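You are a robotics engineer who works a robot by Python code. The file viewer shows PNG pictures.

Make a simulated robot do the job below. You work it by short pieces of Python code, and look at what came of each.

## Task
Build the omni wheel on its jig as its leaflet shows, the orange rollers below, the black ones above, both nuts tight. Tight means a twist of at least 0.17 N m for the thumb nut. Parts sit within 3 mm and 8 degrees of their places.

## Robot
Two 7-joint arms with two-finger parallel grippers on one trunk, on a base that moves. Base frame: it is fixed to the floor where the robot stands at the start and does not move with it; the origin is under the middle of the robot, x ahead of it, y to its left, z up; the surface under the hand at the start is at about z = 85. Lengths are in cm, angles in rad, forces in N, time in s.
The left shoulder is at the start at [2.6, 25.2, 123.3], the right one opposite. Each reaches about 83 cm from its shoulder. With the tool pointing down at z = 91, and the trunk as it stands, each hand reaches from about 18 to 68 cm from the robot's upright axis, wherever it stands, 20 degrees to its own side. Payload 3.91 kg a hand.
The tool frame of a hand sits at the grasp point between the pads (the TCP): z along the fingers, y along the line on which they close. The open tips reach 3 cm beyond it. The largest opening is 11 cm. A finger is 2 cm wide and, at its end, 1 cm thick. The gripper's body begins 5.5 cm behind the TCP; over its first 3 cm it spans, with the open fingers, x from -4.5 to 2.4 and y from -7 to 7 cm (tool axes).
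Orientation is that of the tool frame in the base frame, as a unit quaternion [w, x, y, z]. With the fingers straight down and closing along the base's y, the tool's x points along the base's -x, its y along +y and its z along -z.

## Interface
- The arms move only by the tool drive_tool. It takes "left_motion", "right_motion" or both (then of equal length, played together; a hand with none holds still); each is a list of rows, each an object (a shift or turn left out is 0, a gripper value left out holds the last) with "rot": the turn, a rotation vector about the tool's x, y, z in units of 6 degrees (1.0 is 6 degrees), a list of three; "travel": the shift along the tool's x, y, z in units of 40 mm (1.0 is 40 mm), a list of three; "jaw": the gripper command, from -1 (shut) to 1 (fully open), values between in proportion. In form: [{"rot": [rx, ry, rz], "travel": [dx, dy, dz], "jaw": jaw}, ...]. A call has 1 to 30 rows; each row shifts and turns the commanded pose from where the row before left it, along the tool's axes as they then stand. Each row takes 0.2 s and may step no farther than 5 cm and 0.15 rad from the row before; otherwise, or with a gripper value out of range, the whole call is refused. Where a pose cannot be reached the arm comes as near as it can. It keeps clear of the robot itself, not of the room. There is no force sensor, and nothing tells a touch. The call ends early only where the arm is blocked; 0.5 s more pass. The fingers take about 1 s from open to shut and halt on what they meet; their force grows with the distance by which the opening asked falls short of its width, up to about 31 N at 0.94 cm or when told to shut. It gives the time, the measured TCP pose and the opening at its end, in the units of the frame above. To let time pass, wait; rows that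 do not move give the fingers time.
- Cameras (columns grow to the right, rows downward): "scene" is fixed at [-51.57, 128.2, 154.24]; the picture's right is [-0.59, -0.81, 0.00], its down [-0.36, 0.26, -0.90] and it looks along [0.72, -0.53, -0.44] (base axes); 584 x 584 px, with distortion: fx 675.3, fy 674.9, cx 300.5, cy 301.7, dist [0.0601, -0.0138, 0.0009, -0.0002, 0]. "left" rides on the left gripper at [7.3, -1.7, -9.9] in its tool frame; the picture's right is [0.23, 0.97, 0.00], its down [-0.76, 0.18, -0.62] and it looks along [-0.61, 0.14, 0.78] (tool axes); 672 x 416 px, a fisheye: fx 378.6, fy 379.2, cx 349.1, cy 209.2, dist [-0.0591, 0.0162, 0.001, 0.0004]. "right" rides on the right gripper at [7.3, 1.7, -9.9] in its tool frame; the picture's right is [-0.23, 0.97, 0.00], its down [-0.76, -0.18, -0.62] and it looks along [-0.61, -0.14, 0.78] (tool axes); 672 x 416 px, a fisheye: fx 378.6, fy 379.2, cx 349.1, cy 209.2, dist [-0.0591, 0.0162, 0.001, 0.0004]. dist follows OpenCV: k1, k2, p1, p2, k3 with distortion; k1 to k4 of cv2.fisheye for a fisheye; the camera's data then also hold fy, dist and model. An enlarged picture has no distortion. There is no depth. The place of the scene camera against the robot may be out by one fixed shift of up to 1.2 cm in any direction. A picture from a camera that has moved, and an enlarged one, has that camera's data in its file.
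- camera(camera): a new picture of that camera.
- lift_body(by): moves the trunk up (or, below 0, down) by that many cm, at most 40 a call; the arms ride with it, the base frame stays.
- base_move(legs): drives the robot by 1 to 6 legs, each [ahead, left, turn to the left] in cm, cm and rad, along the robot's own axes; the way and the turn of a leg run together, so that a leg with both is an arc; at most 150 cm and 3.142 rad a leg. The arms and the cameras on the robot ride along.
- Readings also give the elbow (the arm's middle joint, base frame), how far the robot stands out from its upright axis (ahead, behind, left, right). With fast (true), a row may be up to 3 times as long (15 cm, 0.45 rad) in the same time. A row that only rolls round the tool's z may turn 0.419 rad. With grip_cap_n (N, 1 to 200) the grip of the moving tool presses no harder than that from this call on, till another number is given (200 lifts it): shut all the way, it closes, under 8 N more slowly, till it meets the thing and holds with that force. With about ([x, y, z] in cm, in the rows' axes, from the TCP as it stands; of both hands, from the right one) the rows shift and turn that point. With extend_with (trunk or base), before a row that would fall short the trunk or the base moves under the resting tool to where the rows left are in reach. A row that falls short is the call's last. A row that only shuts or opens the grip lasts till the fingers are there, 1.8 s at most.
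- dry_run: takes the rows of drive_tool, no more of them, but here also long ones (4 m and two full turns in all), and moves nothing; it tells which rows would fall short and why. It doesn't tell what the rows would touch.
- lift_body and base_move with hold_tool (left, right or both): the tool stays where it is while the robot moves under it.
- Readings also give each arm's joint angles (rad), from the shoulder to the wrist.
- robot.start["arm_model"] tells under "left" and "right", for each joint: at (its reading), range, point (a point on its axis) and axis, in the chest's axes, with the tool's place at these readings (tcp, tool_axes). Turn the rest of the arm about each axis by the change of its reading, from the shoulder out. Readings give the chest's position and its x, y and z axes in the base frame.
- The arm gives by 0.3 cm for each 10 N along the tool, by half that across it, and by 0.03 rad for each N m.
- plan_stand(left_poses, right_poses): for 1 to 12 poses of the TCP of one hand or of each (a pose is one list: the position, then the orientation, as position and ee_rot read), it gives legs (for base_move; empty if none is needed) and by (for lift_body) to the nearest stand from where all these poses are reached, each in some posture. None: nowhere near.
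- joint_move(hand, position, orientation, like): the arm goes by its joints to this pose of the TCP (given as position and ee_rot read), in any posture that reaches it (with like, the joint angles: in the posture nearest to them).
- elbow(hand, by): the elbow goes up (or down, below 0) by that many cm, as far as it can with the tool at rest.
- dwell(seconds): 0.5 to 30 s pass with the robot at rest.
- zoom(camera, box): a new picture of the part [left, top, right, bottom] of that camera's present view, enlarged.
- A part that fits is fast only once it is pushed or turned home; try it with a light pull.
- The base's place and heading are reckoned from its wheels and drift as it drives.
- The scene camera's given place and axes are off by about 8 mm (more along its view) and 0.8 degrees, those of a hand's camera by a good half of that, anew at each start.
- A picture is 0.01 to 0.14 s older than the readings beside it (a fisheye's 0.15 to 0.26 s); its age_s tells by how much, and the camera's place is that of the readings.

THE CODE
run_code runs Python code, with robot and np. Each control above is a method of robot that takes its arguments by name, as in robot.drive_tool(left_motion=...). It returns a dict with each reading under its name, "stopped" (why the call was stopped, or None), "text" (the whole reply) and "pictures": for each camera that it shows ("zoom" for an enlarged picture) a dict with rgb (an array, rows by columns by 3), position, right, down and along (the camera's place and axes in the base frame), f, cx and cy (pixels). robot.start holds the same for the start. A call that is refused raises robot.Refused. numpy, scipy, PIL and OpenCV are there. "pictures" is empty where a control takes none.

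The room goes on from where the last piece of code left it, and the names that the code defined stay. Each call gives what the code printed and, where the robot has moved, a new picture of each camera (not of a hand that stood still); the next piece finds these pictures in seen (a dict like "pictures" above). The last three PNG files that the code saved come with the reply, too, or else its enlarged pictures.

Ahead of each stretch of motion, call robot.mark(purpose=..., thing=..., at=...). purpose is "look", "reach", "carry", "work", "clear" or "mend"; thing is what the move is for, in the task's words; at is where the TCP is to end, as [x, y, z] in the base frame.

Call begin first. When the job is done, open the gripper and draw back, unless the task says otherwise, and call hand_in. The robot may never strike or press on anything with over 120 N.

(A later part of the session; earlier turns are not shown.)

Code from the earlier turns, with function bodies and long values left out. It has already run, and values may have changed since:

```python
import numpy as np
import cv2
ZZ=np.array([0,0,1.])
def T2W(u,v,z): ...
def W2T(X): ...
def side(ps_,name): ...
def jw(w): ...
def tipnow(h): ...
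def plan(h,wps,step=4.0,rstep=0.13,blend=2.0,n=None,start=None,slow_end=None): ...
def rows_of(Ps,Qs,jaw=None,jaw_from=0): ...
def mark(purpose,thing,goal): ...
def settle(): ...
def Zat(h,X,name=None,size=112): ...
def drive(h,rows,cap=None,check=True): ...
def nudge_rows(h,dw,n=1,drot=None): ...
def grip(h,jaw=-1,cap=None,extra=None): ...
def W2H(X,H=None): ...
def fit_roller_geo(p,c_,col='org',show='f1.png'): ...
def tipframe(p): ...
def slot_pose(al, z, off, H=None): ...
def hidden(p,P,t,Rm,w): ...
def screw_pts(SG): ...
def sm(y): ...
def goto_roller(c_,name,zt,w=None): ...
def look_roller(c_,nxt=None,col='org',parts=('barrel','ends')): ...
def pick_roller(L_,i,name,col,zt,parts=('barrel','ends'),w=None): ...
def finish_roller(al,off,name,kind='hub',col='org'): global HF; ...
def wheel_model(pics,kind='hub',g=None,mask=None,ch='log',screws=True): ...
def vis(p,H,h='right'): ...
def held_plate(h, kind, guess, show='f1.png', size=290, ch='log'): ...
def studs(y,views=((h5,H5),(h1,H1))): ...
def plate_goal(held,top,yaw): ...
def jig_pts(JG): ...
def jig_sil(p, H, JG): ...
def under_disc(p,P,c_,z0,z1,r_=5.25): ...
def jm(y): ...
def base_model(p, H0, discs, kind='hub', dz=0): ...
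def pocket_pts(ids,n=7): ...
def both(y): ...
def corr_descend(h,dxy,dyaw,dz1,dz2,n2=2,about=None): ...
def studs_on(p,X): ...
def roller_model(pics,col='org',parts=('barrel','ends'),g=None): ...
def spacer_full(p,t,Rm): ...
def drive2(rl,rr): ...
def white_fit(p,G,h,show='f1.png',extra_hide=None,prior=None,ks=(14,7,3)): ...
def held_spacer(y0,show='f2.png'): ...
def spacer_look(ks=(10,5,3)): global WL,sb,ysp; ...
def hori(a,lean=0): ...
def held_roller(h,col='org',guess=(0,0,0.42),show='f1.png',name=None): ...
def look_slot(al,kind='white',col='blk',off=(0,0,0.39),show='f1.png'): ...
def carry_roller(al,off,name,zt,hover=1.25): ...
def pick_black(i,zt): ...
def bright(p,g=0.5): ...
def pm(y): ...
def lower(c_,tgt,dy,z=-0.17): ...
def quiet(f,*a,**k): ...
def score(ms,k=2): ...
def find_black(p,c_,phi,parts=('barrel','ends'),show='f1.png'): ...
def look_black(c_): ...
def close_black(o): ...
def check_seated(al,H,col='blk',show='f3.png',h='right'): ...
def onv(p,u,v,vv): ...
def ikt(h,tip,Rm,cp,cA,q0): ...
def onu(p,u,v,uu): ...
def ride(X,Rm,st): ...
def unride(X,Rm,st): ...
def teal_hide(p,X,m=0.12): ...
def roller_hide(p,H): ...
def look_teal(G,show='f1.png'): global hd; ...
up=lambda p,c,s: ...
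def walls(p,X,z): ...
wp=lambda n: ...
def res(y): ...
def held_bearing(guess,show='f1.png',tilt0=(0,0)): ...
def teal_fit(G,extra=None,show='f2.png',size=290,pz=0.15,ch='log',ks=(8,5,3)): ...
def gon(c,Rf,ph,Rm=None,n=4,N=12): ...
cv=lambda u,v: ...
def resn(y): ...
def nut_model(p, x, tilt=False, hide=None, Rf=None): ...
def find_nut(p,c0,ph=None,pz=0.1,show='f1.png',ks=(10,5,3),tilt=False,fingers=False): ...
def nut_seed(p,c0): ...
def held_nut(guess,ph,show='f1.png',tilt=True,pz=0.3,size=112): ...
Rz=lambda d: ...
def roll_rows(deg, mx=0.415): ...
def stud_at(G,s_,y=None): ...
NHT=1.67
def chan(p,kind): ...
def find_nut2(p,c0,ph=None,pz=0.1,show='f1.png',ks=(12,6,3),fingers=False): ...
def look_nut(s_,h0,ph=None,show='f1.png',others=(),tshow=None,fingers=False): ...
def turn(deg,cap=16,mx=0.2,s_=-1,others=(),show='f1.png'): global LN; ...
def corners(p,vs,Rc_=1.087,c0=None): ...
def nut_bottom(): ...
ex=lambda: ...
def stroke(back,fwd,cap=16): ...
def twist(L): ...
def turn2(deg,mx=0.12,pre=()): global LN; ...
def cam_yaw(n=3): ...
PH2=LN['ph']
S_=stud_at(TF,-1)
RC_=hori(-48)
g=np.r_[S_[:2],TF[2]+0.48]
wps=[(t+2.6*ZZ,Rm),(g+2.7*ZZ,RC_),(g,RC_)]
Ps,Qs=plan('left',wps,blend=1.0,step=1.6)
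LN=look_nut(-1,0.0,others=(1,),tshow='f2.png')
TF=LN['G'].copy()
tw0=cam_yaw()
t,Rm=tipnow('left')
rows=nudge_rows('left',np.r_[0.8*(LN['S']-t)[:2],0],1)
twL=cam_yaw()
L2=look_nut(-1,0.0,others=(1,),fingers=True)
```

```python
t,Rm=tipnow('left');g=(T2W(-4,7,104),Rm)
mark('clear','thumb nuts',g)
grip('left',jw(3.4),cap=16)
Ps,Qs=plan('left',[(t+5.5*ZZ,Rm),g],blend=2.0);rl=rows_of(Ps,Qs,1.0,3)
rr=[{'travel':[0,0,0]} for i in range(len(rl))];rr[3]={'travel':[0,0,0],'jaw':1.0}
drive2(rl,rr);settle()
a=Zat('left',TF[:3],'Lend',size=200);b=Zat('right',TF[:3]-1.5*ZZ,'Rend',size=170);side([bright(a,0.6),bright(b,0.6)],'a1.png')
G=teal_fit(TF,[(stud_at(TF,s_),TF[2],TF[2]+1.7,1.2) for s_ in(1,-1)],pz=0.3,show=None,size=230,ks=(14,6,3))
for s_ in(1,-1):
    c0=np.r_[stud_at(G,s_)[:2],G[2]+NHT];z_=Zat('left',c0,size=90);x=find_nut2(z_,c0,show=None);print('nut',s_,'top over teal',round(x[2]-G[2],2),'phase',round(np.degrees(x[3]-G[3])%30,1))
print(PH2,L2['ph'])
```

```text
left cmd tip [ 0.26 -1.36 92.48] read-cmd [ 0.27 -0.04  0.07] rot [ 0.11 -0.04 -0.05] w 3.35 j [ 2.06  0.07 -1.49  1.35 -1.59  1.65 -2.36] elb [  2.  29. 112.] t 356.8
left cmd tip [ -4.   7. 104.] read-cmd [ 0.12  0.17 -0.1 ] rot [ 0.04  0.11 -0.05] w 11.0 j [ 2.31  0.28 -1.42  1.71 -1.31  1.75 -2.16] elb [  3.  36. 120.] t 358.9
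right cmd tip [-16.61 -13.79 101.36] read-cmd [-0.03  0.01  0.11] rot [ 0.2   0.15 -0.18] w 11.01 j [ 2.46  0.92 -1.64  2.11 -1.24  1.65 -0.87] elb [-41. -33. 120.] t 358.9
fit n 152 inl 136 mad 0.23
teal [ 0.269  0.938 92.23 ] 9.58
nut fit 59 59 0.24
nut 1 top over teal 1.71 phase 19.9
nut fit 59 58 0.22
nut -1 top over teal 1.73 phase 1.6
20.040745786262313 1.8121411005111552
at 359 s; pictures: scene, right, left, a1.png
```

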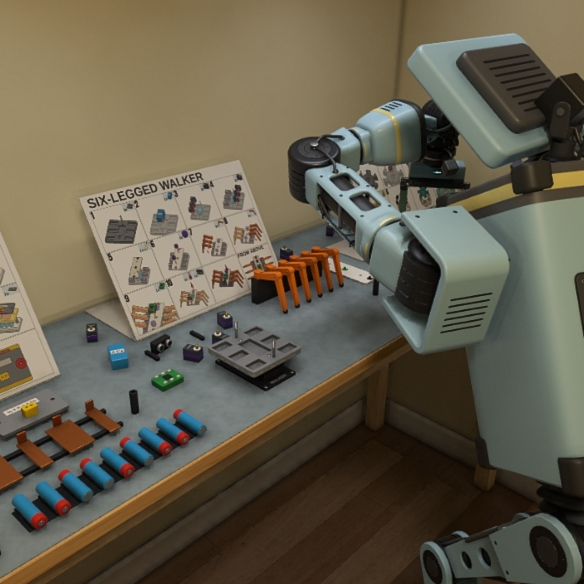

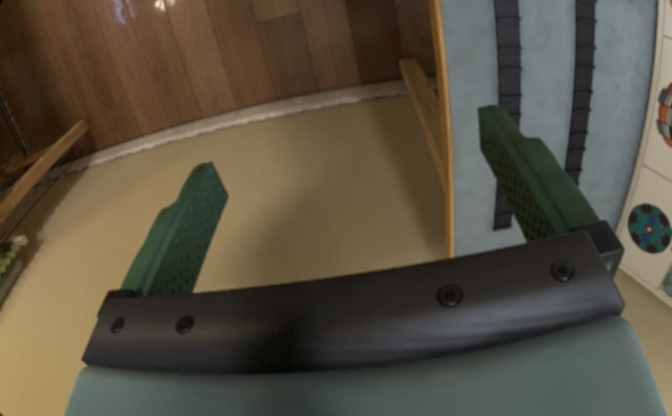

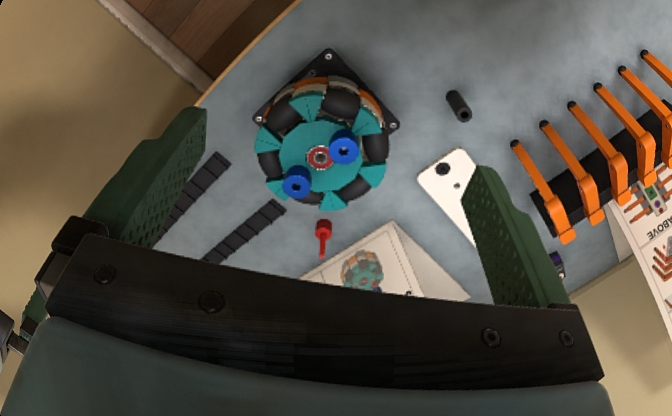

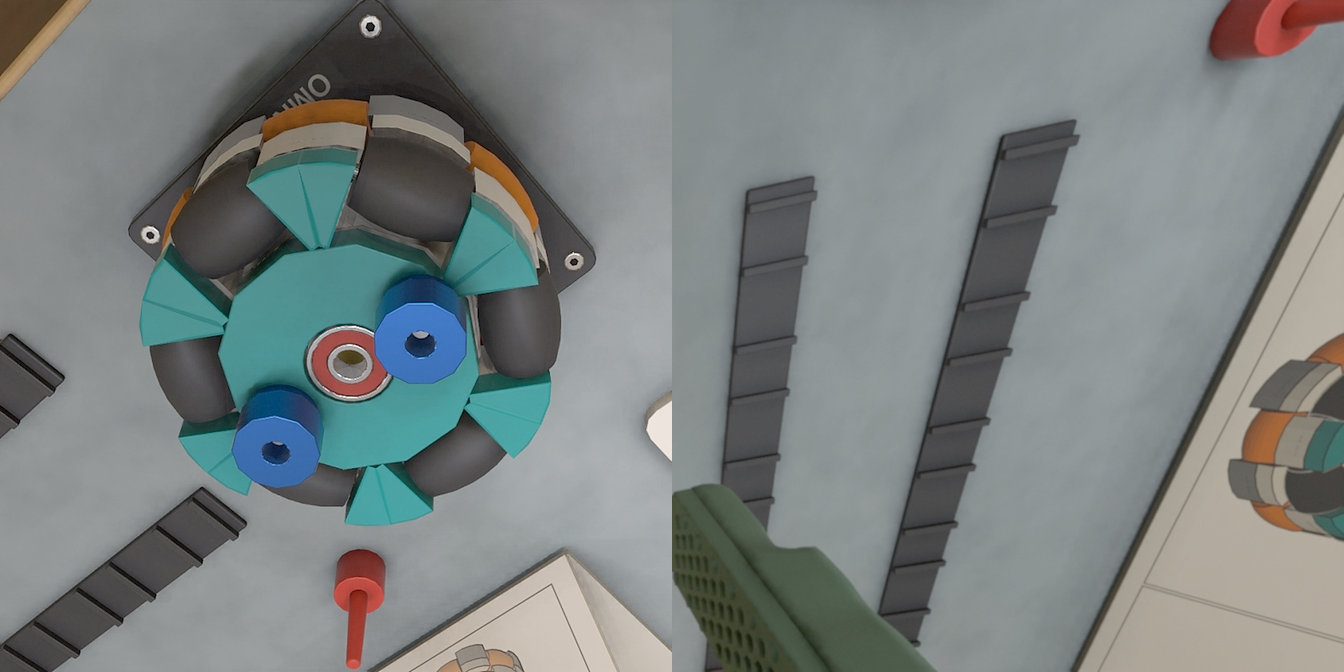

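```python
s0=robot.start['pictures']['scene']['rgb'];s1=robot.camera(camera='scene')['pictures']['scene']['rgb']
f=lambda I:cv2.resize(I[120:560,0:440],(880,880),interpolation=cv2.INTER_CUBIC)
side([f(s0),f(s1)],'a1.png')
side([robot.start['pictures']['right']['rgb'],robot.start['pictures']['left']['rgb']],'a2.png')
```

```text
at 359 s; pictures: a1.png, a2.png
```

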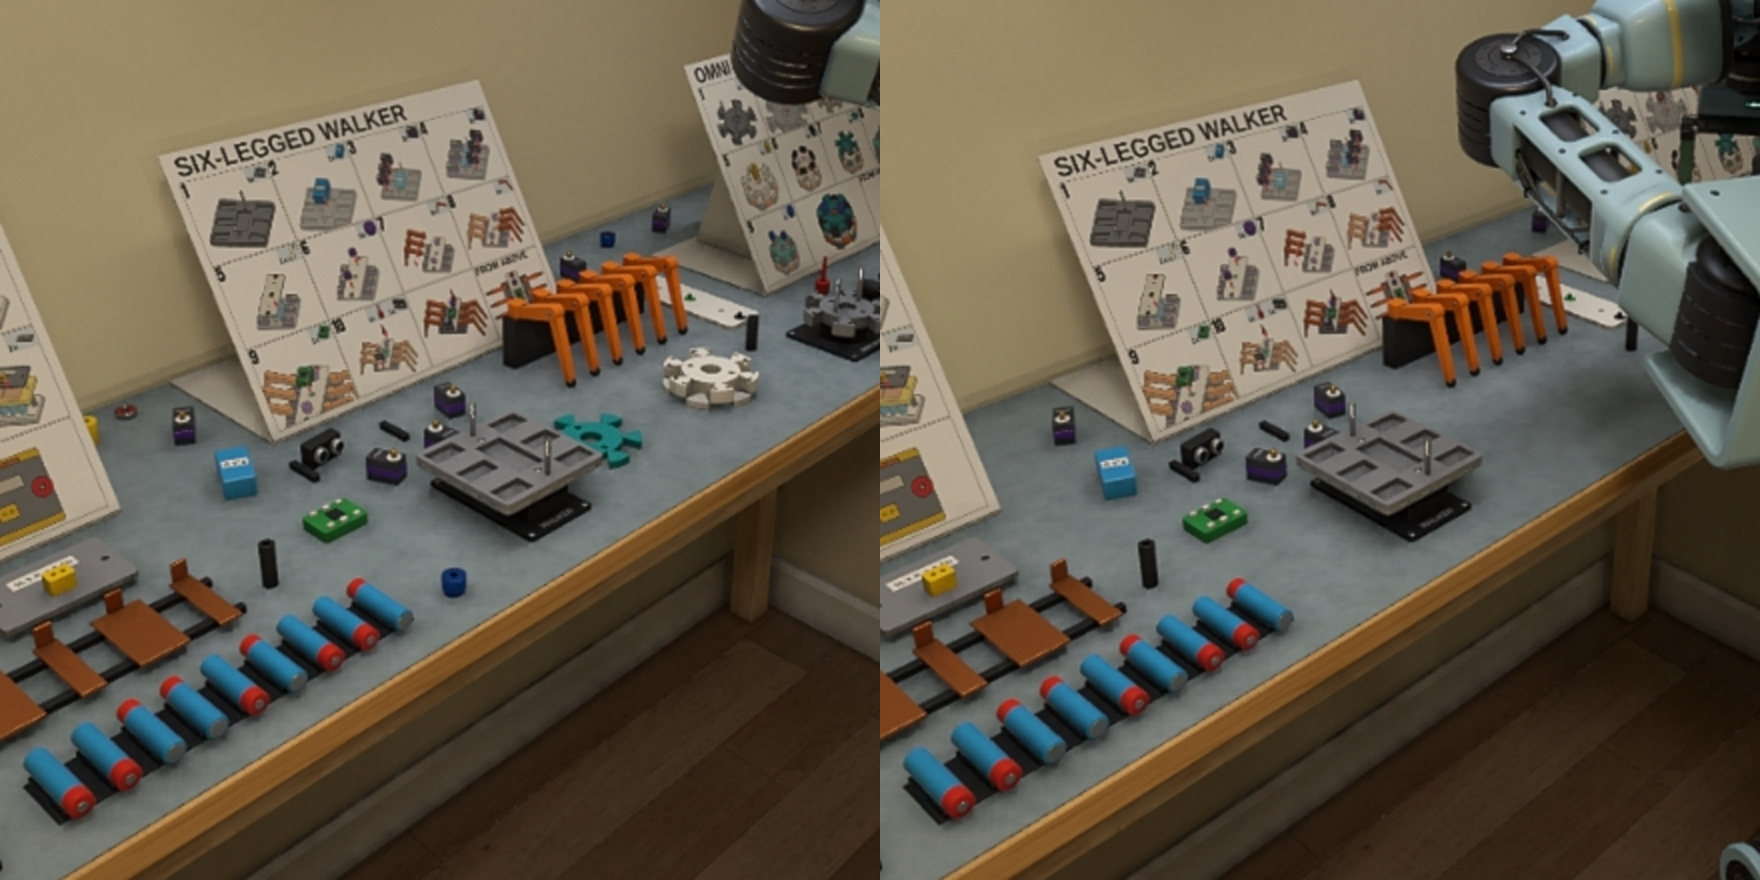

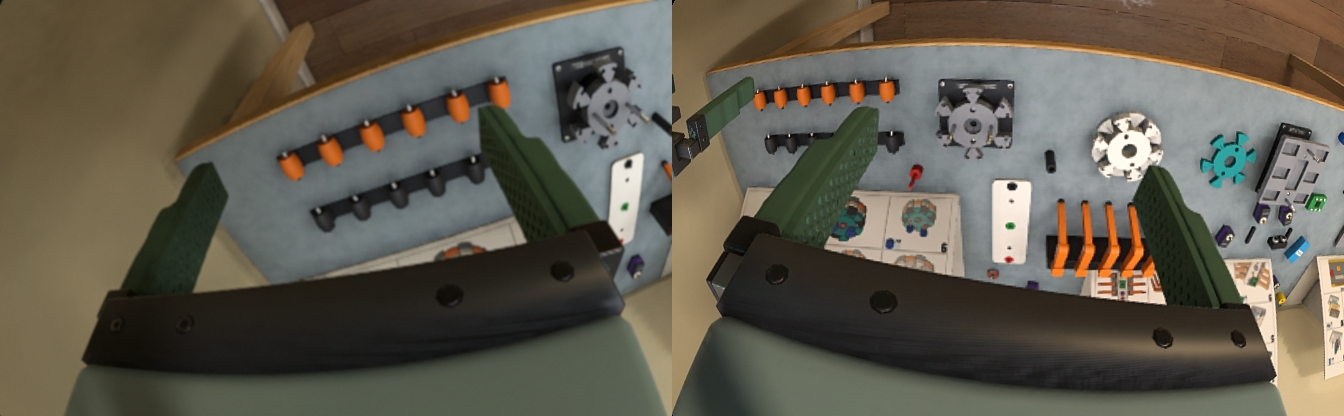

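Request:
hand_in()

```text
Handed in.
```

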